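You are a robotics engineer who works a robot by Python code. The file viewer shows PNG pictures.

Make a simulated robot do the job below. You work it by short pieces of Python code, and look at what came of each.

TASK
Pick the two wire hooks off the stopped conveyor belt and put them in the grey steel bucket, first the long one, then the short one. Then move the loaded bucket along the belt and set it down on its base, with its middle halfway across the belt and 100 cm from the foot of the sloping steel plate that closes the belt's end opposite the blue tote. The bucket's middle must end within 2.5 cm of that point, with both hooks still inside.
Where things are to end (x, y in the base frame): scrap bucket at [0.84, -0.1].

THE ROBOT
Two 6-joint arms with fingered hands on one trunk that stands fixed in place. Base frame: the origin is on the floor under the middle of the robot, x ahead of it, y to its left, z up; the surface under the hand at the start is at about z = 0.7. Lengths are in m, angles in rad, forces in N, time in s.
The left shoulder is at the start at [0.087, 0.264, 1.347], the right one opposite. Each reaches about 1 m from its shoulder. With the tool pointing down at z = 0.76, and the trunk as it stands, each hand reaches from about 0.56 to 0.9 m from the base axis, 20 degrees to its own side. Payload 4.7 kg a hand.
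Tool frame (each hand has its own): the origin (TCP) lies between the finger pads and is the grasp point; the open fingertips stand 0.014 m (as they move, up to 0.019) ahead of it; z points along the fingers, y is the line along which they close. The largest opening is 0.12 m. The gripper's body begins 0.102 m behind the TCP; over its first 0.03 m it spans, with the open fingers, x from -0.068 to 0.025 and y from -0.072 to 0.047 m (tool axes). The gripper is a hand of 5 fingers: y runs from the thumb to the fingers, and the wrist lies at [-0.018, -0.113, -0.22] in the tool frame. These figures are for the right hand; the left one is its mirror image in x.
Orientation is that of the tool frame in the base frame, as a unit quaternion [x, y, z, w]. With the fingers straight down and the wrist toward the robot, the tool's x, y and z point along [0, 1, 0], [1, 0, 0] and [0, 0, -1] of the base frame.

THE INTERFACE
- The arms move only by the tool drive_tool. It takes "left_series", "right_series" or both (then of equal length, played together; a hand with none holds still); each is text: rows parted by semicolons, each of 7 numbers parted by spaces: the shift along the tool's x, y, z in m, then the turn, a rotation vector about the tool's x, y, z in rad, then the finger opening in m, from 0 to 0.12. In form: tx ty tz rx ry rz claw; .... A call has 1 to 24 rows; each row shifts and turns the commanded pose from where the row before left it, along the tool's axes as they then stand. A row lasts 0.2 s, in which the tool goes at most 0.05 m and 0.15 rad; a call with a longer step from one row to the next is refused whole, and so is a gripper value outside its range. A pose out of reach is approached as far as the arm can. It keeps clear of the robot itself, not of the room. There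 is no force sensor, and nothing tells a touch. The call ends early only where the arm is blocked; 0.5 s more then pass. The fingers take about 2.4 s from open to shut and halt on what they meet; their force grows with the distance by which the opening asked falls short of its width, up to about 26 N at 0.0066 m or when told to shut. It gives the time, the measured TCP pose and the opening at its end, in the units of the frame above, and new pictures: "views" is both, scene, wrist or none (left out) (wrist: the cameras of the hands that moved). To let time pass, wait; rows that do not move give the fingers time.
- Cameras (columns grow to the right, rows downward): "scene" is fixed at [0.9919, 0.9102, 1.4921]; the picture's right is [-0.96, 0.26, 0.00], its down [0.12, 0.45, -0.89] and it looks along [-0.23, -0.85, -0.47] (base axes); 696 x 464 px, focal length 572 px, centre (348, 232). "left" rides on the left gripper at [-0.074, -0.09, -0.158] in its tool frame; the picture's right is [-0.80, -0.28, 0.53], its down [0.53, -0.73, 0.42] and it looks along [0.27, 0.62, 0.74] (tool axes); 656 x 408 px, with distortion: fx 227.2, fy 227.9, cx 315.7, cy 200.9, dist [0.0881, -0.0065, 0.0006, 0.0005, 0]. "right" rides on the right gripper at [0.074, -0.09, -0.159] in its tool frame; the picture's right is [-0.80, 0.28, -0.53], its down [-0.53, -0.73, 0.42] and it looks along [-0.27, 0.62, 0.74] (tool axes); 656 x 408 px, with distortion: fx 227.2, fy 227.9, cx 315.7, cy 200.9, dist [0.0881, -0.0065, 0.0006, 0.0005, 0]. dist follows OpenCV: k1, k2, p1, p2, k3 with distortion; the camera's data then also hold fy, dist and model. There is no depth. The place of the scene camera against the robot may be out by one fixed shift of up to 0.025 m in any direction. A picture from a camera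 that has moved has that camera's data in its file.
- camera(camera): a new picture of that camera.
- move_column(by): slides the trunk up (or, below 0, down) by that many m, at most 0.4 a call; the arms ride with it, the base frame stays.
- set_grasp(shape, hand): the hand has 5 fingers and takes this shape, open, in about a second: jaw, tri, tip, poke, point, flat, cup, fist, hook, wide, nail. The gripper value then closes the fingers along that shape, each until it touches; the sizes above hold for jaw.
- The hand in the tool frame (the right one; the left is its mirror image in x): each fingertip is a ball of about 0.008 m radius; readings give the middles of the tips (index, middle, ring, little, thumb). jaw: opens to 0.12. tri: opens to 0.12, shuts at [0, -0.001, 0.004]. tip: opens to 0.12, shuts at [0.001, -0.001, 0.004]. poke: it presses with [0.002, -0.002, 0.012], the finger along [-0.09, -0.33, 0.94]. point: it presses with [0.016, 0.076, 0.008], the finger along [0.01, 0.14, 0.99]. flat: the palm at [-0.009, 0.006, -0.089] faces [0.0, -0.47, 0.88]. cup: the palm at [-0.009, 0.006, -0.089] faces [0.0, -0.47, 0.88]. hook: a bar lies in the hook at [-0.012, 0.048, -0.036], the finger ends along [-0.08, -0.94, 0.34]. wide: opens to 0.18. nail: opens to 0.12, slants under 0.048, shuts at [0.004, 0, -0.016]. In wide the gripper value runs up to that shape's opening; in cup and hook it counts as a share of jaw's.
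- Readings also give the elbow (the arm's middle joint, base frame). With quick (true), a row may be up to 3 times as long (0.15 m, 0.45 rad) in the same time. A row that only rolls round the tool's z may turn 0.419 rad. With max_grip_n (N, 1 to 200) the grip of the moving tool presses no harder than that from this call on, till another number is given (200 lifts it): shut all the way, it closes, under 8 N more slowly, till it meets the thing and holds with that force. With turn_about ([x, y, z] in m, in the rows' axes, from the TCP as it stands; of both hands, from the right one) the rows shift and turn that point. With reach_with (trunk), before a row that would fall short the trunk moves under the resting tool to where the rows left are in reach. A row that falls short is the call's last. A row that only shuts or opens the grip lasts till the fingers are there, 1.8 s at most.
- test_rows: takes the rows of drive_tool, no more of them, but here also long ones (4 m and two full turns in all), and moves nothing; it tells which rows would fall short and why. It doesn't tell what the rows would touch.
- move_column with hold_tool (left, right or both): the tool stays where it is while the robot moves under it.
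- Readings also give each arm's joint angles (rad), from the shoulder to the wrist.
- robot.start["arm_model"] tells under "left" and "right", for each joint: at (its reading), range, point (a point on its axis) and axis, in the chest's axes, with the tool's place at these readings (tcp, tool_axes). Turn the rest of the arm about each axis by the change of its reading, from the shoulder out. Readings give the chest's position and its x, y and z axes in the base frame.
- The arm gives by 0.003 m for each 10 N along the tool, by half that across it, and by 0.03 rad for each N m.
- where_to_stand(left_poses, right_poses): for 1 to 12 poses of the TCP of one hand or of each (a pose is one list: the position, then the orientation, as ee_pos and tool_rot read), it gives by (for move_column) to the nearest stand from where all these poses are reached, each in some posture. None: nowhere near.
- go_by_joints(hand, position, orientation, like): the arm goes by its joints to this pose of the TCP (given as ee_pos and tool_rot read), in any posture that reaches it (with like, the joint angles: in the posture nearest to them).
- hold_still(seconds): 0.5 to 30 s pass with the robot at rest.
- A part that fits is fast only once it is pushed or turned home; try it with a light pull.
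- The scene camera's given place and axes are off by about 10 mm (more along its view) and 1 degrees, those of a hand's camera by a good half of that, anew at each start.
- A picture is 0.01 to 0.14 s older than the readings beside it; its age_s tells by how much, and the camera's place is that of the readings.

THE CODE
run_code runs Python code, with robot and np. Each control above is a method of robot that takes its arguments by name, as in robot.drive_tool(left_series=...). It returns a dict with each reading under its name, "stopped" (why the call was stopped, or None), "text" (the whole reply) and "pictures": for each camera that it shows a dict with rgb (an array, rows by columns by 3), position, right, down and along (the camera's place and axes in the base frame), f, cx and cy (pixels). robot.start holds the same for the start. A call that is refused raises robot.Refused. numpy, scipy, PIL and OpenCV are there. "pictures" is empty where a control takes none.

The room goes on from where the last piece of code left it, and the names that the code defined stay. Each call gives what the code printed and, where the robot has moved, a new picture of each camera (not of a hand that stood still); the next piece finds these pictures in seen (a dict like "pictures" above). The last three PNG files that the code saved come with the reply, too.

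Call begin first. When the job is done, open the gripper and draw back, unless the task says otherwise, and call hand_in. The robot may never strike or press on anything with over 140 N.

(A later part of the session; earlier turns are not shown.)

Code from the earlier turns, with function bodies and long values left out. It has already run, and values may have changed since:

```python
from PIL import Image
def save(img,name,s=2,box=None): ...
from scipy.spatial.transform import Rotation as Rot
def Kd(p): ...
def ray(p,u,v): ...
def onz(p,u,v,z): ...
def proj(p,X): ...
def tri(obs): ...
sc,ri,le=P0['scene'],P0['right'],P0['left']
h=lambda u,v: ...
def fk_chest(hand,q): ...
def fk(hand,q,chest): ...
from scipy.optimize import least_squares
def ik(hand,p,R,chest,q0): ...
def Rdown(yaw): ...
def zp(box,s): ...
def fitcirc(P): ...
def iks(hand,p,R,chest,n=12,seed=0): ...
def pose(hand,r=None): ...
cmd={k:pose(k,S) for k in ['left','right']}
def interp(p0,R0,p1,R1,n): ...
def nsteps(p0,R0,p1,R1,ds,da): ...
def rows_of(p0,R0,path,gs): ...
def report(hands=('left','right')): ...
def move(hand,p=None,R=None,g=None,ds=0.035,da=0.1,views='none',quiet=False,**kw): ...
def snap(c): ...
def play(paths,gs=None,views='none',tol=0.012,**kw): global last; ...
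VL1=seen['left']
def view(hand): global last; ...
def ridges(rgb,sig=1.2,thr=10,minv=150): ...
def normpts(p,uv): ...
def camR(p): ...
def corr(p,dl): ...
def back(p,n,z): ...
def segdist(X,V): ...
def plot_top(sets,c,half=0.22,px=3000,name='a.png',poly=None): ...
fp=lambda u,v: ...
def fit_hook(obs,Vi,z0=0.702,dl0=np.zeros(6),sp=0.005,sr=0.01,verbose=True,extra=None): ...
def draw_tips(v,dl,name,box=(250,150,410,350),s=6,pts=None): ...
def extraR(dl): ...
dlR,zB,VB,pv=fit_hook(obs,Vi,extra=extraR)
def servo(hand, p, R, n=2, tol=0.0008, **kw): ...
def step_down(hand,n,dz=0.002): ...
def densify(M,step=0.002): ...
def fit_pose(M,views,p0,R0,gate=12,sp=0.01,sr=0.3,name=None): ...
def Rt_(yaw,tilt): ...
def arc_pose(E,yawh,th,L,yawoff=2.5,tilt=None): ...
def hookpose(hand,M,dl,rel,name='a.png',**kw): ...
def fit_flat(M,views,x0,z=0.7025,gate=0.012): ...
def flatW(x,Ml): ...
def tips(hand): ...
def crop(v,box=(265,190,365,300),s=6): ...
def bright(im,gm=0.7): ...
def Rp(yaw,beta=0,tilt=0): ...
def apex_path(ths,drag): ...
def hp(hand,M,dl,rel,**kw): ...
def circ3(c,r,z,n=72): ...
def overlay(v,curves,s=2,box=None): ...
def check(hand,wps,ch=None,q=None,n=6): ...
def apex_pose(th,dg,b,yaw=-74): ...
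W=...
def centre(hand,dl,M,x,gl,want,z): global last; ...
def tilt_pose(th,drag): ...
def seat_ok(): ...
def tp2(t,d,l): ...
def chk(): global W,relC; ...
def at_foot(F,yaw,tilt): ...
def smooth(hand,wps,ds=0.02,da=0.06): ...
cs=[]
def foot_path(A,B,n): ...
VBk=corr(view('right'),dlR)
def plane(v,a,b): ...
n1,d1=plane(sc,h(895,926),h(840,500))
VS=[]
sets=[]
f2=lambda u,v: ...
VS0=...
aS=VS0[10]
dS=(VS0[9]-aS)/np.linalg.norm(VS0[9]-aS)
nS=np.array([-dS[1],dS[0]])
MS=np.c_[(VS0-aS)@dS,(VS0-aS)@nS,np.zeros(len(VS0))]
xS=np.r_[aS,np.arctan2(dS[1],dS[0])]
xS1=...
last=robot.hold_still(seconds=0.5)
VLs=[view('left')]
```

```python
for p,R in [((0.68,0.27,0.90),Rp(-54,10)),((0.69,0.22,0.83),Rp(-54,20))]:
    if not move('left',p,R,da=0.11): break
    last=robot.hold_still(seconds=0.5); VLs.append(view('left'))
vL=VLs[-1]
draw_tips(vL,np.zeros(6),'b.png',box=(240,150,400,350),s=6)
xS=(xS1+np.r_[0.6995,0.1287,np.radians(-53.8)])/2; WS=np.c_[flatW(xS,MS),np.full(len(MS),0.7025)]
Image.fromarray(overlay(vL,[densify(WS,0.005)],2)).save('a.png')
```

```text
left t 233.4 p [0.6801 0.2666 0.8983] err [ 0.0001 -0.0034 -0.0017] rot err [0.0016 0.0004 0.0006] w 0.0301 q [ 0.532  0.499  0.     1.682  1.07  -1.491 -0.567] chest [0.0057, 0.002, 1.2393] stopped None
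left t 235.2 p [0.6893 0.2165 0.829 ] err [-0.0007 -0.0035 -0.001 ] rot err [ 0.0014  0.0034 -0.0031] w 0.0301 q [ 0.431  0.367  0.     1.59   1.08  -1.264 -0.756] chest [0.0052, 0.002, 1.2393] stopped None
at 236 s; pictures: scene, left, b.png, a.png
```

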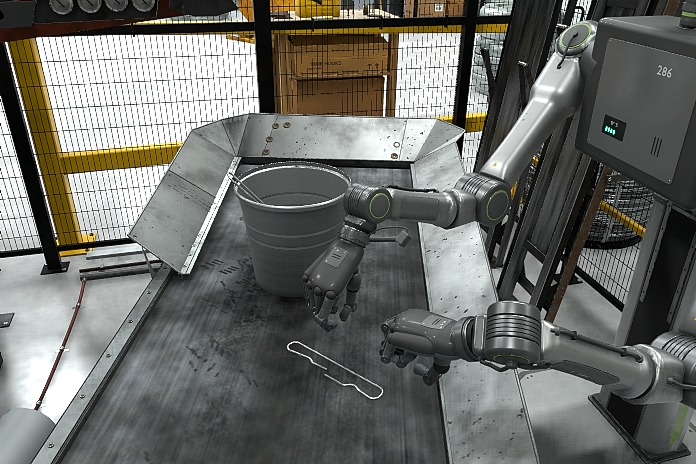

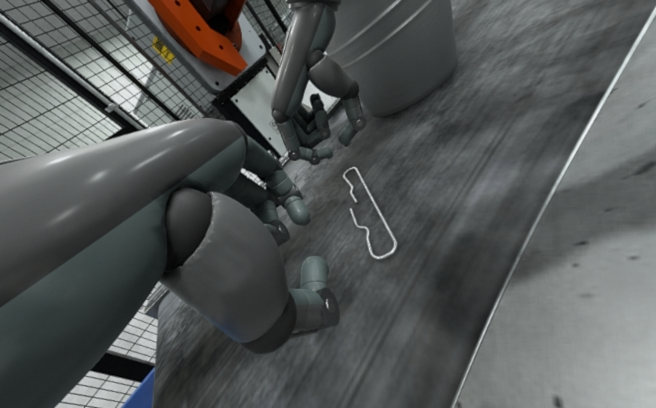

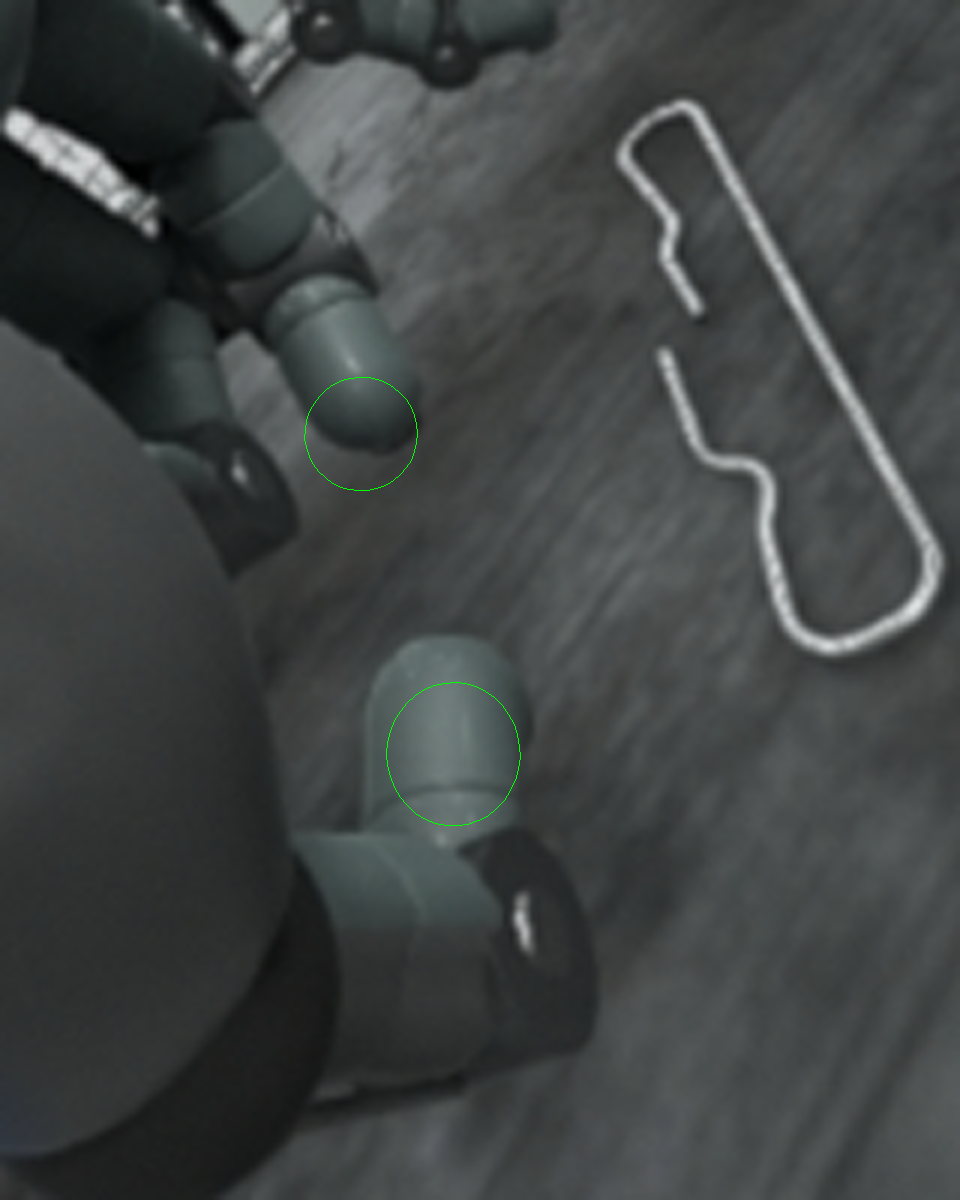

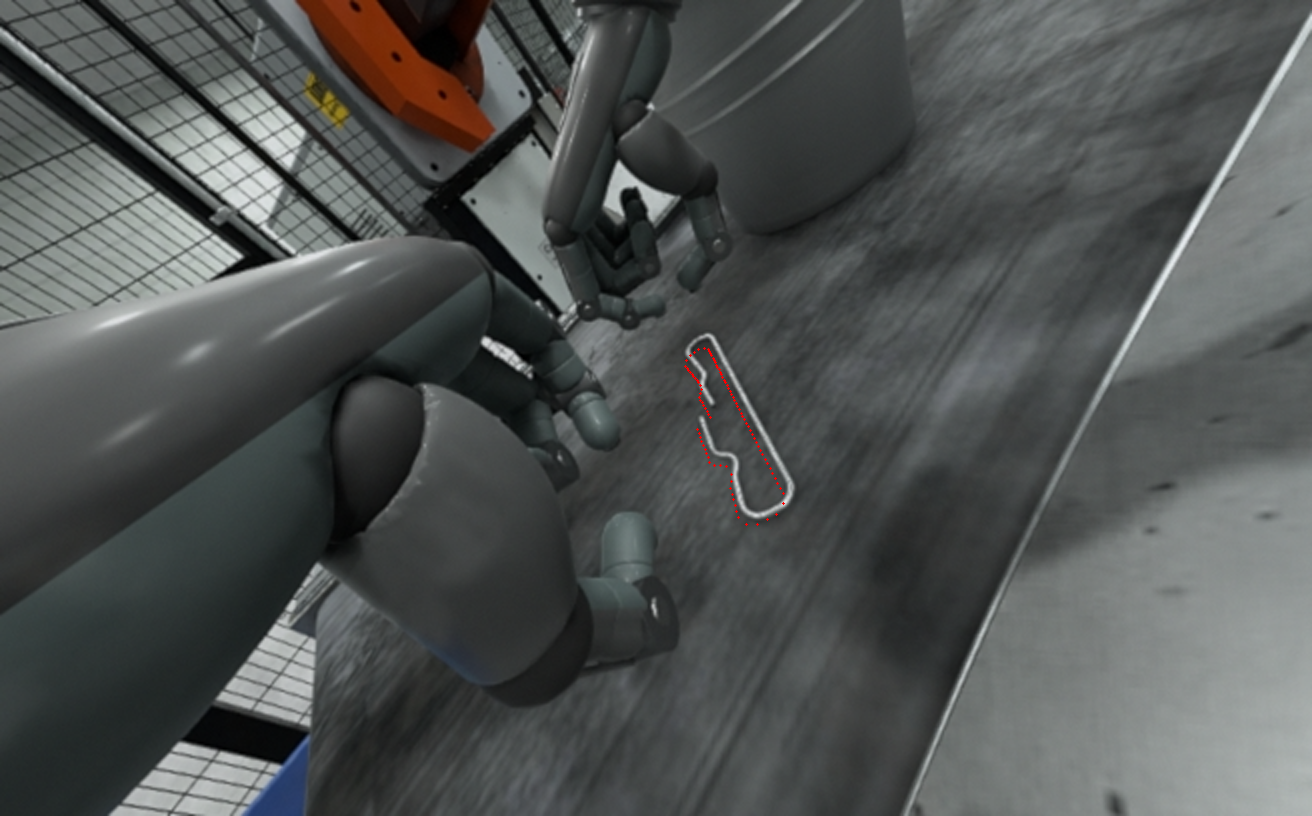

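```python
zl=zp((240,150),6); tipL=np.array([zl(365,396),zl(450,718)])
Wd=densify(WS,0.008)
vs=[le,VL1]+VLs
dlL=np.array([0,0.005,0,0,0,0.])
for gt in [12,6,3]:
    sel=[]
    for v in vs:
        uv=ridges(v['rgb'],thr=7,minv=120); sel.append((v,uv[np.abs(segdist(uv,proj(corr(v,dlL),Wd)))<gt]))
    def f(dl):
        r=[]
        for v,uv in sel:
            d=segdist(uv,proj(corr(v,dl),Wd)); r.append(np.sign(d)*np.sqrt(2*(np.sqrt(1+d*d)-1))*0.25)
        p,R=vL['tcp']; r.append(((proj(corr(vL,dl),p+vL['tips'][[0,4]]@R.T)-tipL)/1.0).ravel())
        return np.concatenate(r+[dl[:3]/0.005,dl[3:]/0.01])
    dlL=least_squares(f,dlL,x_scale=0.003).x; print(dlL,[len(u) for v,u in sel])
for v in vs: fit_flat(MS,[corr(v,dlL)],xS)
print(xS[:2],np.degrees(xS[2]))
draw_tips(vL,dlL,'b.png',box=(240,150,400,350),s=5,pts=WS)
```

```text
[ 0.0016  0.0044  0.0079 -0.0102 -0.011  -0.0027] [232, 291, 354, 207, 217]
[ 0.0016  0.0044  0.0077 -0.0102 -0.0112 -0.0027] [232, 303, 372, 207, 217]
[ 0.0016  0.0044  0.0077 -0.0102 -0.0112 -0.0027] [232, 303, 372, 207, 217]
flat fit [0.6992 0.1306] -53.74067998117469 227 0.00035106981171219217
flat fit [0.7003 0.1278] -53.647184197264345 296 0.0004435435287964624
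flat fit [0.6992 0.1301] -53.66061040497109 365 0.0003785643893429599
flat fit [0.7003 0.1286] -53.760468272191595 190 0.0004632448305456533
flat fit [0.7006 0.1278] -53.61341114520754 194 0.000458643868507516
[0.7002 0.1292] -53.85924715259324
at 236 s; pictures: b.png
```

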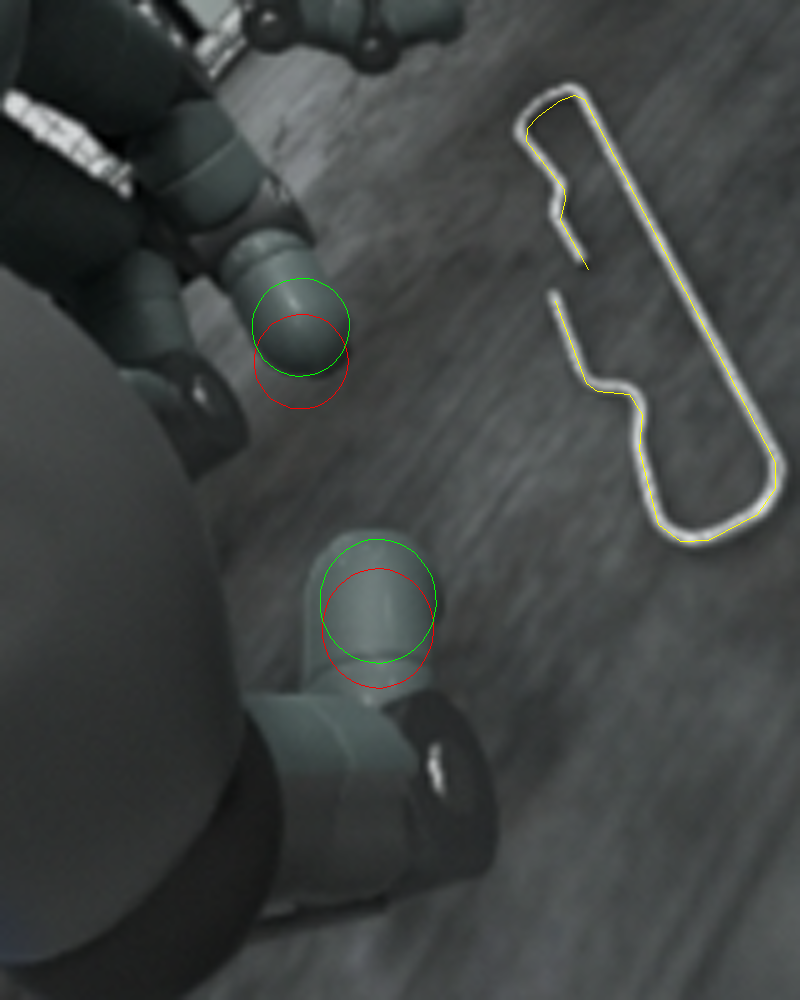

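```python
move('left',(0.68,0.25,0.86),Rp(-54,20))
glS=np.array([0.085,0,0]); MSg=MS-glS
Gp=flatW(xS,glS)[0]; yawS=np.degrees(xS[2])+90; RS=Rdown(yawS)
PS=np.r_[Gp,0]-RS@np.array([0.0035,-0.001,0])
move('right',PS+[0,0,0.75],RS,ds=0.02)
move('right',PS+[0,0,0.715],RS,ds=0.01)
xS2,_=centre('right',dlR,MS,xS,glS,(0.0035,-0.001),0.705)
xS2,_=centre('right',dlR,MS,xS,glS,(0.0035,-0.001),0.699)
step_down('right',4,0.0018)
v=view('right'); xS2,_=fit_flat(MS,[corr(v,dlR)],xS); pt,Rt=v['tcp']; print('wire in tool',Rt.T@(np.r_[flatW(xS2,glS)[0],0.7025]-pt))
Image.fromarray(bright(crop(v,(215,150,375,300),6),0.7)).save('a.png')
save(bright(view('left')['rgb']),'b.png',6,(300,120,440,260))
```

```text
left t 236.6 p [0.6797 0.2451 0.8584] err [-0.0003 -0.0049 -0.0016] rot err [ 0.0013  0.0037 -0.0013] w 0.0301 q [ 0.426  0.457  0.     1.651  1.154 -1.281 -0.702] chest [0.0054, 0.002, 1.2393] stopped None
right t 237.8 p [0.7549 0.0576 0.7491] err [ 0.0017 -0.0007 -0.0009] rot err [ 0.0045 -0.     -0.0007] w 0.0141 q [ 0.752 -0.222  0.     1.038  0.108 -1.129 -0.326] chest [0.0052, 0.0023, 1.2393] stopped None
right t 239.0 p [0.7543 0.0578 0.7136] err [ 0.0011 -0.0005 -0.0014] rot err [ 0.0045 -0.     -0.0007] w 0.0141 q [ 0.747 -0.218  0.     0.942  0.119 -1.028 -0.344] chest [0.0053, 0.0023, 1.2393] stopped None
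flat fit [0.7006 0.1295] -54.03125848908703 296 0.00041552229497442513
wire in tool [ 0.0045 -0.0012  0.0113] hand yaw 36.100264898750616
flat fit [0.6998 0.1278] -53.78246809361189 331 0.0004217346787682588
wire in tool [ 0.0035 -0.0021  0.0018] hand yaw 36.100264898750616
cmd z 0.6991 p [0.7526 0.0579 0.6985] err [ 0.001  -0.0005 -0.0006] rot [ 0.0045 -0.     -0.0007] tips [ 0.0051  0.0159 -0.0145  0.0033 -0.0156 -0.0165] tipz [0.7131 0.715 ] 0.0141
cmd z 0.6973 p [0.754  0.0592 0.6961] err [ 0.0024  0.0008 -0.0012] rot [ 0.0045 -0.     -0.0007] tips [ 0.0051  0.0159 -0.0145  0.0033 -0.0156 -0.0165] tipz [0.7107 0.7126] 0.0141
cmd z 0.6955 p [0.7535 0.0605 0.6956] err [0.0019 0.0021 0.0001] rot [ 0.0063 -0.0009 -0.0007] tips [ 0.0051  0.0159 -0.0145  0.0033 -0.0156 -0.0165] tipz [0.7102 0.712 ] 0.0141
cmd z 0.6937 p [0.7536 0.0583 0.6933] err [ 0.002  -0.0001 -0.0004] rot [ 0.0071 -0.0036 -0.0007] tips [ 0.0051  0.0159 -0.0145  0.0033 -0.0156 -0.0165] tipz [0.7079 0.7097] 0.0141
flat fit [0.7006 0.1292] -53.779246146743944 351 0.0004936459955899431
wire in tool [ 0.0035 -0.0008 -0.0092]
at 244 s; pictures: scene, right, left, a.png, b.png
```

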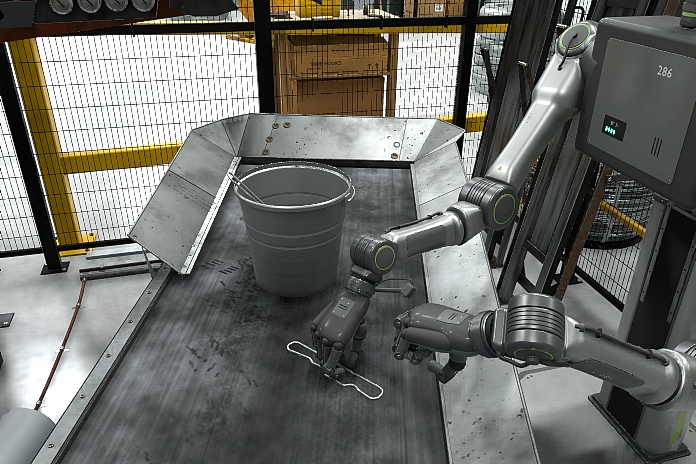

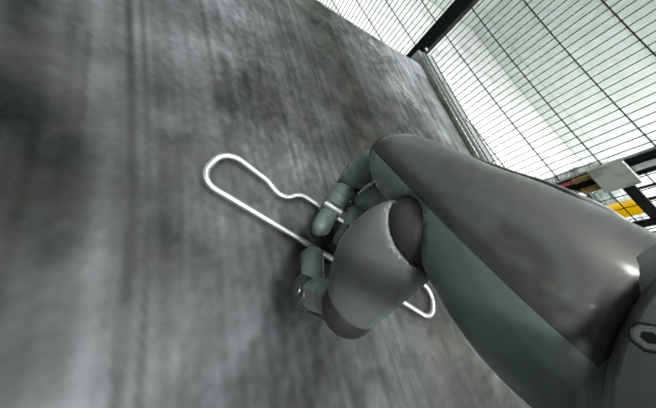

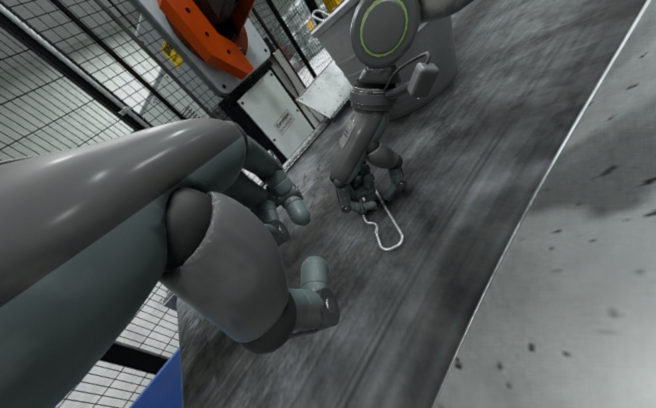

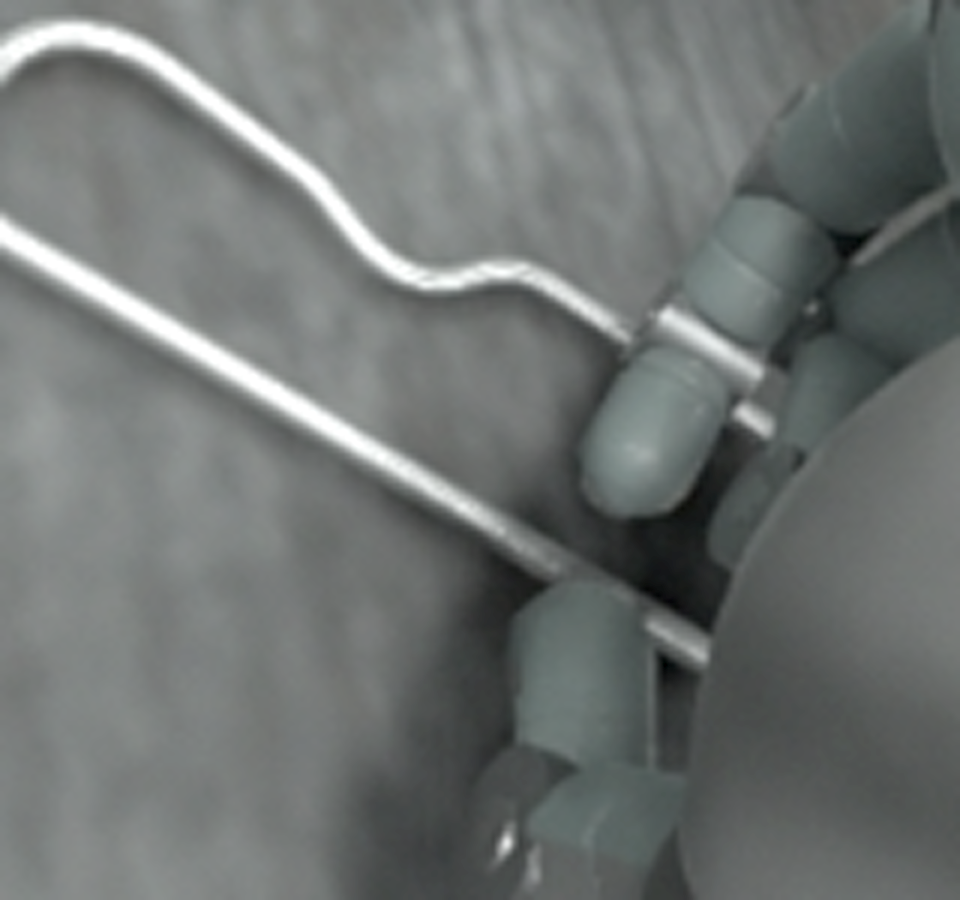

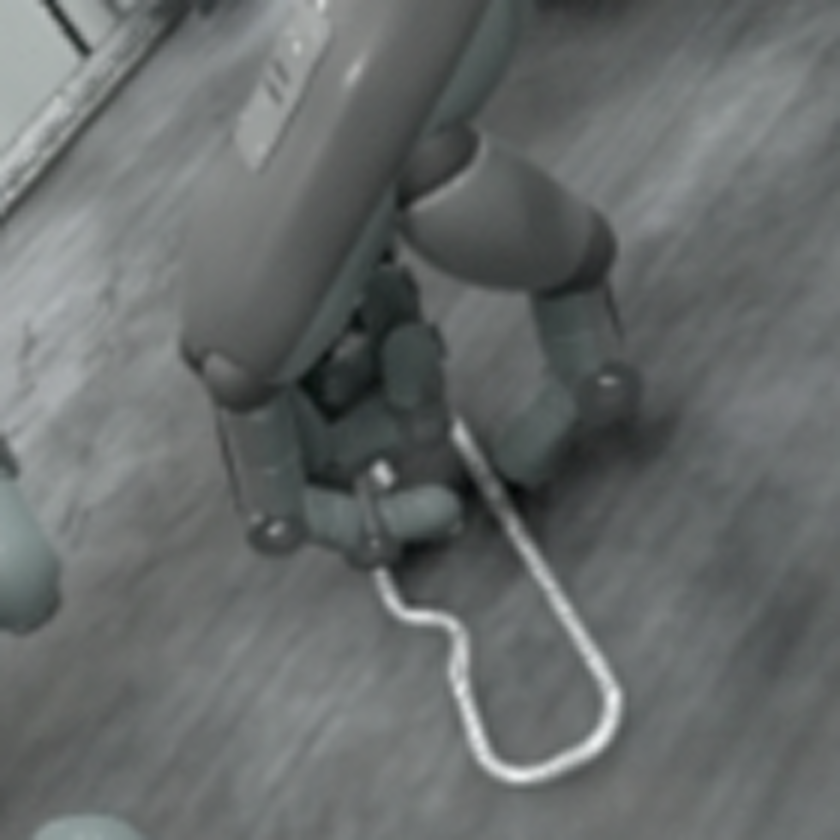

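```python
step_down('right',2,0.0018)
pt,Rt=pose('right'); RH=Rot.from_euler('z',xS2[2]).as_matrix()
relS=(Rt.T@(np.r_[flatW(xS2,glS)[0],0.7025]-pt),Rt.T@RH)
def chkS(both=False):
    global relS,W,HS
    v=view('right'); pt,Rt=v['tcp']; vs=[corr(v,dlR)]
    if both:
        vl=corr(view('left'),dlL); vl['thr']=6; vl['minv']=110; vs.append(vl)
    ph,Rh,ns=fit_pose(MSg,vs,pt+Rt@relS[0],Rt@relS[1],gate=8,sp=0.005,sr=0.2)
    relS=(Rt.T@(ph-pt),Rt.T@Rh); W=ph+MSg@Rh.T; HS=(ph,Rh)
    print(ns,'seat',relS[0],'axis in tool',relS[1][:,0],'y',relS[1][:,1],'lowest',W[W[:,2].argmin()],'high',W[:,2].max()); tips('right'); cs.append(crop(v,(190,140,365,300),3))
cs=[]
for F in [5,5,9]:
    move('right',g=0.0,max_grip_n=F,quiet=True); last=robot.hold_still(seconds=0.8); chkS()
report(['right'])
Image.fromarray(bright(np.hstack(cs),0.7)).save('a.png')
```

```text
cmd z 0.6919 p [0.7537 0.0583 0.6929] err [ 0.0021 -0.0001  0.001 ] rot [ 0.0071 -0.0081  0.0002] tips [ 0.004   0.0158 -0.0149  0.0033 -0.0156 -0.0165] tipz [0.708  0.7092] 0.0144
cmd z 0.6901 p [0.7539 0.0579 0.6938] err [ 0.0023 -0.0005  0.0037] rot [ 0.0089 -0.009   0.002 ] tips [ 0.0036  0.0152 -0.0152  0.0033 -0.0156 -0.0165] tipz [0.7092 0.7101] 0.014
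[382] seat [ 0.0024 -0.0032 -0.0125] axis in tool [-1.      0.0015 -0.0058] y [0.0013 0.9997 0.0261] lowest [0.7681 0.1012 0.7043] high 0.7051614774984105
  tips [ 0.0055  0.0074 -0.0167  0.0031 -0.0122 -0.0161] w 0.0024 z 0.6925 t 246.9
[382] seat [ 0.0022 -0.0037 -0.0135] axis in tool [-1.      0.0058  0.0008] y [0.0059 0.9993 0.0364] lowest [ 0.8483 -0.0263  0.7045] high 0.7064151570683729
  tips [ 0.0055  0.0074 -0.0167  0.0031 -0.0122 -0.0161] w 0.0024 z 0.6925 t 247.9
[366] seat [ 0.0024 -0.0035 -0.0132] axis in tool [-1.      0.0062  0.0007] y [0.0062 0.9995 0.0301] lowest [ 0.8485 -0.0262  0.7045] high 0.7062336363211482
  tips [ 0.0055  0.0074 -0.0167  0.0031 -0.0122 -0.0161] w 0.0022 z 0.6926 t 249.3
right t 249.3 p [0.7534 0.059  0.6926] err [0.0018 0.0006 0.0025] rot err [ 0.0089 -0.0045 -0.0007] w 0.0022 q [ 0.749 -0.216  0.     0.869  0.129 -0.955 -0.356] chest [0.0051, 0.0021, 1.2395] stopped None
at 249 s; pictures: scene, right, a.png
```

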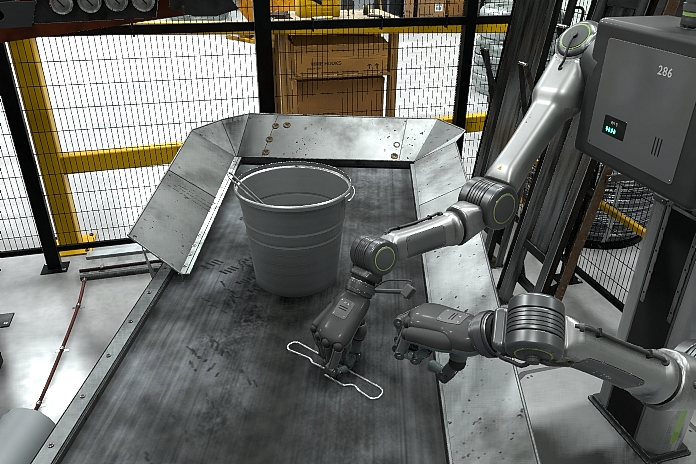

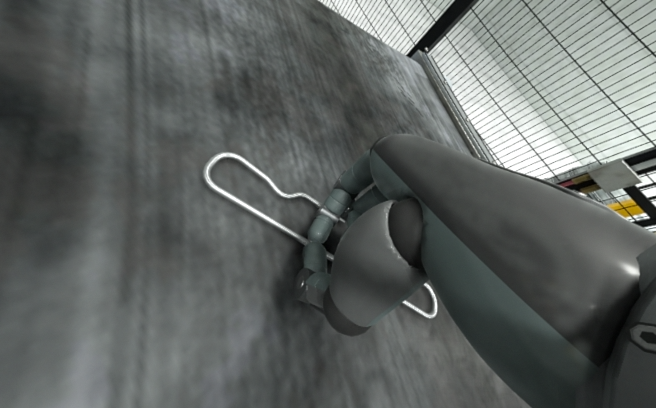

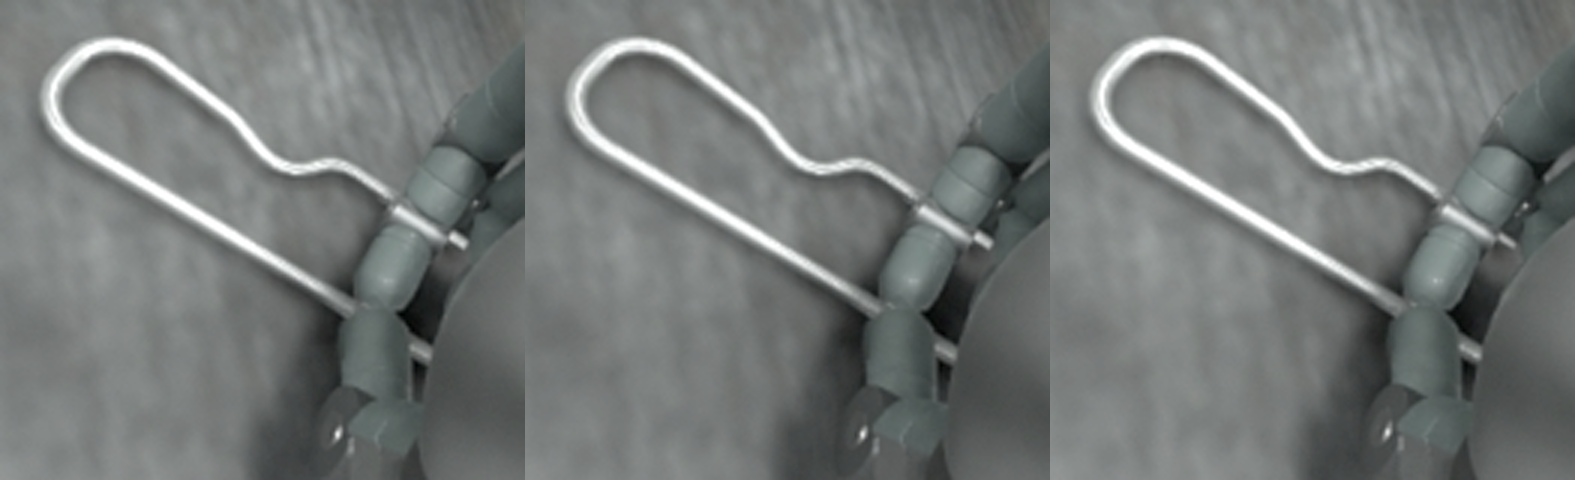

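```python
cs=[]
p0,R0=cmd['right']; pm,Rm=pose('right'); p0=np.array([p0[0],p0[1],pm[2]+0.0005])
Ef=W[np.argmax(MSg[:,0])].copy(); ax=R0[:,1].copy(); uu=R0[:,0].copy(); print(Ef)
play({'right':[tilt_pose(t,0) for t in np.linspace(0,8,6)]}); chkS()
if last['right_width']>0 or relS[0][2]<-0.007:
    play({'right':[tilt_pose(8+12*s,0.02*s) for s in np.linspace(0,1,8)[1:]]}); last=robot.hold_still(seconds=0.5); chkS(True)
report(['right'])
apexS=np.array([-0.0122,0.0170,0])-glS
print('apex',HS[0]+HS[1]@apexS,HS[1])
Image.fromarray(bright(np.hstack(cs),0.7)).save('a.png')
```

```text
[ 0.8407 -0.0495  0.7049]
[363] seat [ 0.0035 -0.0037 -0.0144] axis in tool [-0.9977  0.0679 -0.0005] y [0.0673 0.99   0.1239] lowest [ 0.8575 -0.0287  0.7047] high 0.7387089928856021
  tips [ 0.0048  0.007  -0.0148  0.0032 -0.0105 -0.0171] w 0.0009 z 0.7116 t 251.1
[371, 80] seat [ 0.0052 -0.0024 -0.0103] axis in tool [-0.9979  0.0622 -0.0202] y [0.0598 0.9928 0.1034] lowest [ 0.843  -0.0192  0.7051] high 0.7821728234014745
  tips [ 0.0048  0.007  -0.0148  0.0032 -0.0104 -0.0161] w 0.0 z 0.7403 t 253.6
right t 253.6 p [0.7447 0.0692 0.7403] err [ 0.0023 -0.0018 -0.0013] rot err [ 0.0044 -0.0066  0.0013] w 0.0 q [ 0.801 -0.124  0.     0.874  0.529 -1.11  -0.33 ] chest [0.0062, 0.0026, 1.239] stopped None
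apex [0.6953 0.1505 0.7818] [[ 0.6104  0.7474  0.2622]
 [-0.7239  0.6608 -0.1983]
 [-0.3215 -0.0688  0.9444]]
at 254 s; pictures: scene, right, a.png
```

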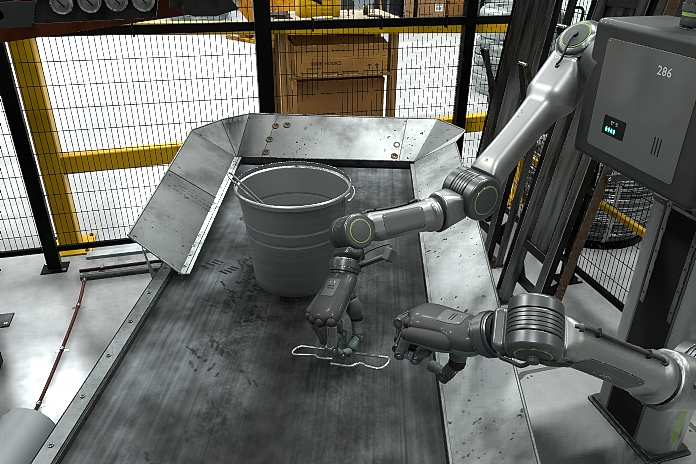

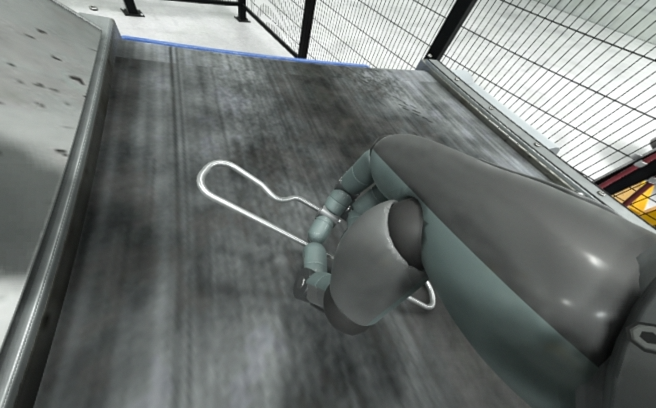

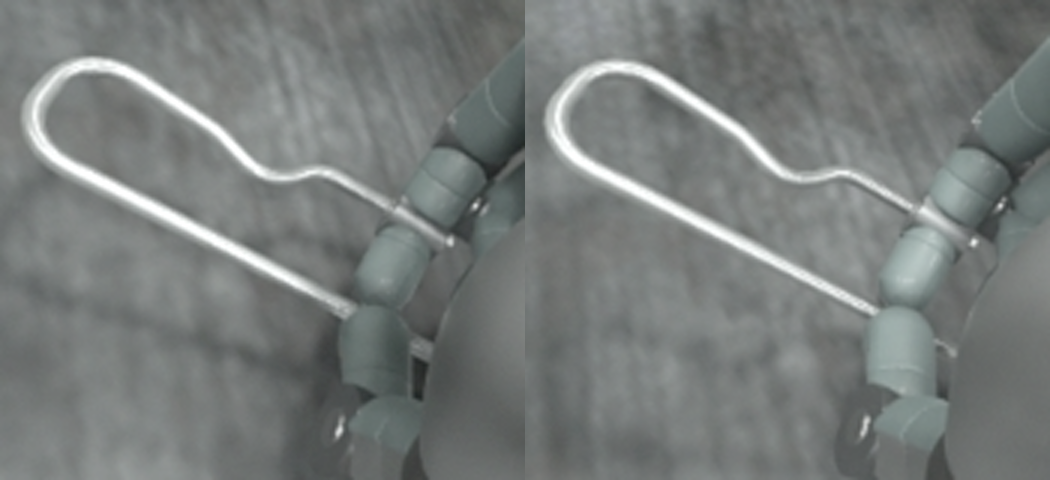

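```python
AP=HS[0]+HS[1]@apexS; RL=Rp(-50,20)
def lpose(z,AP=AP): return AP-RL@np.array([-0.004,0.0,z])
check('left',[(lpose(0.03),RL),(lpose(-0.032),RL)])
pth=interp(*cmd['left'],lpose(0.03),RL,5)+interp(lpose(0.03),RL,lpose(-0.032),RL,4)
print(robot.test_rows(left_series=rows_of(*cmd['left'],pth,[0.022]*9))['text'][:400])
move('left',lpose(0.02),RL,g=0.022,ds=0.015)
last=robot.hold_still(seconds=0.5)
def apex_in_left():
    cs.clear(); chkS(True); pt,Rt=pose('left'); a=Rt.T@(HS[0]+HS[1]@apexS-pt); print('apex in left tool',a,'axis',Rt.T@HS[1][:,0]); tips('left'); return a
a=apex_in_left()
vl=view('left'); draw_tips(vl,dlL,'b.png',box=(240,140,420,340),s=5,pts=W)
save(bright(view('right')['rgb'],0.8),'a.png',5,(110,90,360,300))
```

```text
[0.6918 0.1609 0.81  ] [ 0.41  0.21  0.    1.61  0.88 -1.23 -0.7 ] err 0.0000 dq 0.05 elbow [0.28 0.35 0.87]
[0.7054 0.1446 0.7517] [ 0.41  0.16  0.    1.44  0.88 -1.12 -0.85] err 0.0000 dq 0.03 elbow [0.28 0.32 0.87]
every row is in reach
left fingertips at the last pose, as now bent (base frame): [[0.714, 0.128, 0.772], [0.699, 0.168, 0.801], [0.71, 0.185, 0.81], [0.717, 0.197, 0.817], [0.686, 0.163, 0.757]]
left t 255.7 p [0.6941 0.157  0.7985] err [ 0.0001 -0.0013 -0.0021] rot err [0.001  0.0037 0.0021] w 0.0221 q [ 0.408  0.208  0.     1.595  0.88  -1.213 -0.721] chest [0.0062, 0.0016, 1.2391] stopped None
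[353, 95] seat [ 0.0053 -0.0026 -0.0103] axis in tool [-0.9981  0.0571 -0.022 ] y [0.0547 0.9937 0.0974] lowest [ 0.8424 -0.0199  0.7056] high 0.7822715927700514
  tips [ 0.0048  0.007  -0.0148  0.0032 -0.0104 -0.0161] w 0.0 z 0.7404 t 256.2
apex in left tool [-0.0028 -0.0005  0.0174] axis [-0.0042  0.7828  0.6222]
  tips [-0.003   0.0201 -0.0147 -0.0029 -0.0209 -0.0157] w 0.0221 z 0.7984 t 256.2
at 256 s; pictures: scene, left, b.png, a.png
```

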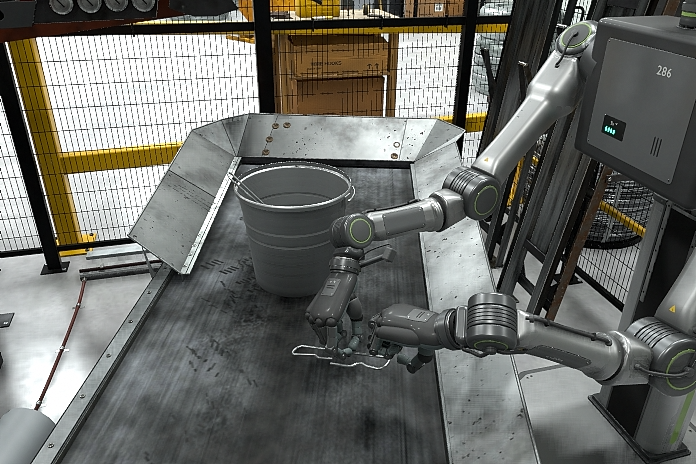

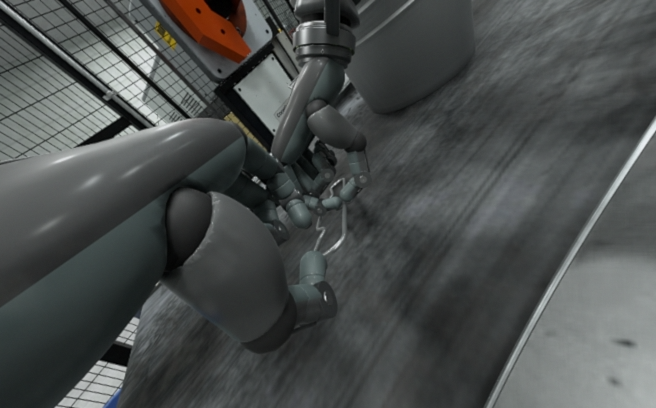

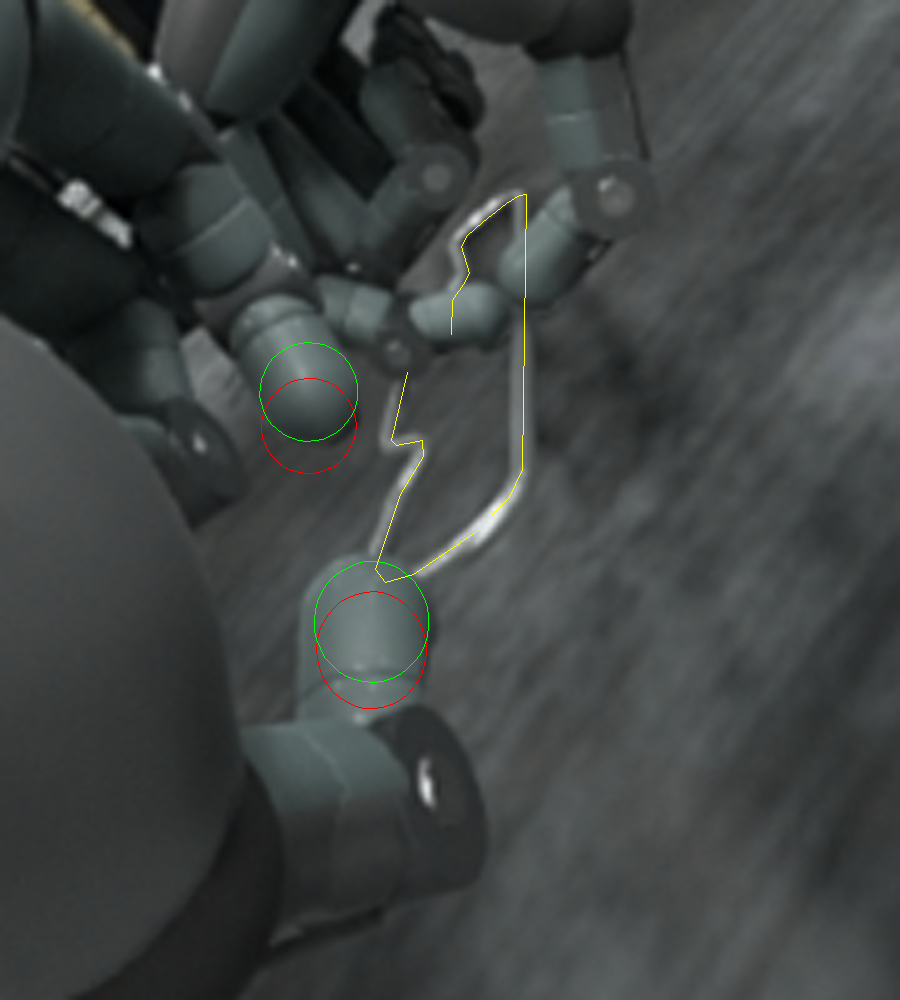

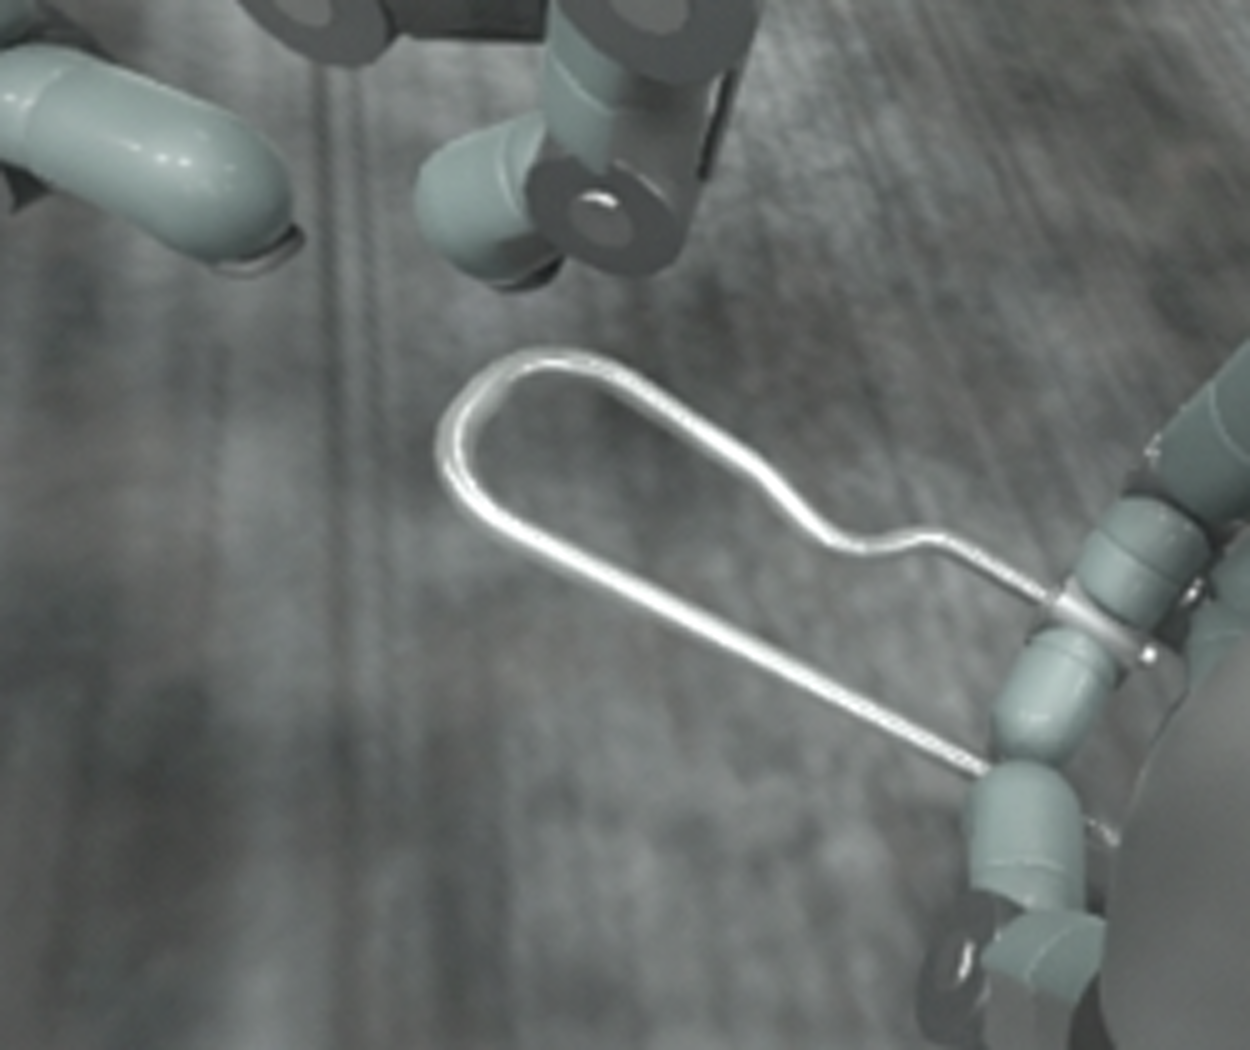

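```python
ims=[]
for dz in [0.03,0.017]:
    move('left',cmd['left'][0]+RL@[0,0,dz],ds=0.006,quiet=True); last=robot.hold_still(seconds=0.5)
    a=apex_in_left()
    ims.append(np.vstack([crop(view('right'),(120,110,340,270),3),crop(view('left'),(210,150,430,310),3)]))
    if abs(a[0]+0.003)>0.005 or abs(a[1])>0.007: print('halt'); break
Image.fromarray(bright(np.hstack(ims),0.75)).save('a.png')
```

```text
[296, 69] seat [ 0.0055 -0.0018 -0.0087] axis in tool [-0.9981  0.0522 -0.0321] y [0.0491 0.9947 0.0905] lowest [ 0.8425 -0.0197  0.7055] high 0.7798343762144002
  tips [ 0.0048  0.007  -0.0148  0.0032 -0.0104 -0.0161] w 0.0 z 0.7403 t 258.1
apex in left tool [-0.0003 -0.0031 -0.0091] axis [-0.0075  0.7902  0.6127]
  tips [-0.003   0.0201 -0.0147 -0.0029 -0.0209 -0.0157] w 0.0221 z 0.772 t 258.1
[297, 77] seat [ 0.0053 -0.0022 -0.0094] axis in tool [-0.9981  0.0544 -0.0278] y [0.0514 0.9937 0.0994] lowest [ 0.8424 -0.0198  0.7055] high 0.7808374425492688
  tips [ 0.0048  0.007  -0.0148  0.0032 -0.0104 -0.0161] w 0.0 z 0.7404 t 259.6
apex in left tool [-0.0039 -0.0022 -0.0273] axis [-0.0071  0.7863  0.6178]
  tips [-0.003   0.0201 -0.0147 -0.0029 -0.0209 -0.0157] w 0.0221 z 0.7555 t 259.6
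at 260 s; pictures: scene, left, a.png
```

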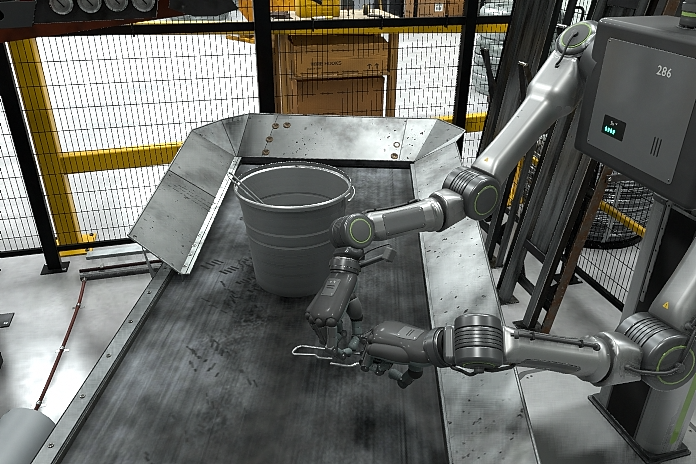

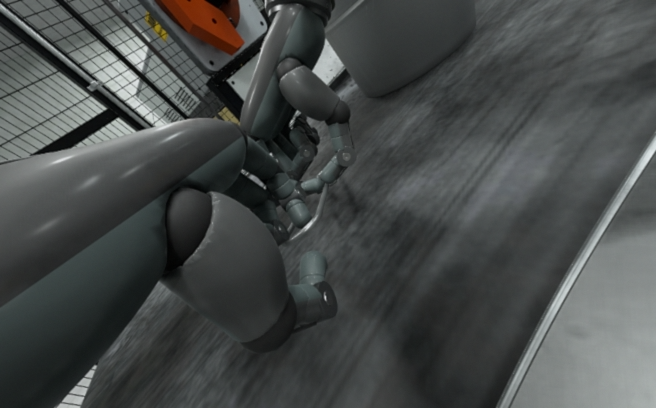

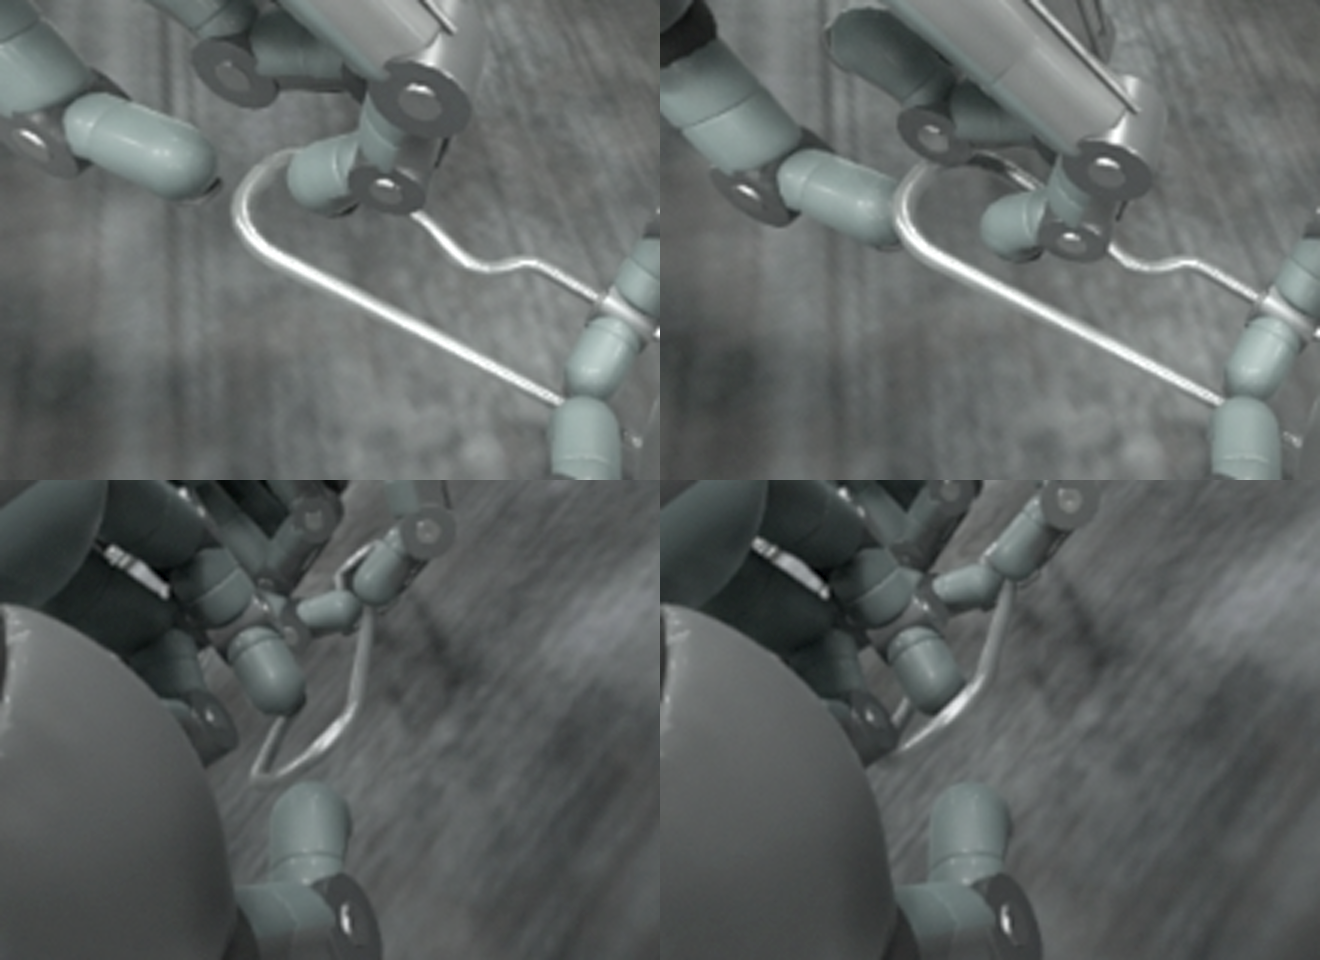

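```python
move('left',cmd['left'][0]+RL@[0,0,0.003],ds=0.006,quiet=True)
move('left',g=0.0,max_grip_n=8,quiet=True); last=robot.hold_still(seconds=1.0)
a=apex_in_left()
Image.fromarray(bright(np.vstack([crop(view('right'),(120,110,340,270),5),crop(view('left'),(210,170,430,300),5)]),0.75)).save('a.png')
```

```text
[256, 58] seat [ 0.0057 -0.0018 -0.0085] axis in tool [-0.993   0.1142 -0.0302] y [0.1086 0.9831 0.1471] lowest [ 0.8478 -0.0127  0.7049] high 0.7794681237762501
  tips [ 0.0071  0.007  -0.015   0.0032 -0.0104 -0.0161] w 0.0001 z 0.7404 t 262.9
apex in left tool [-0.0061 -0.0041 -0.0304] axis [0.0528 0.788  0.6134]
  tips [-0.0051  0.0047 -0.0151 -0.0032 -0.0078 -0.0172] w 0.0001 z 0.7517 t 262.9
at 263 s; pictures: scene, left, a.png
```

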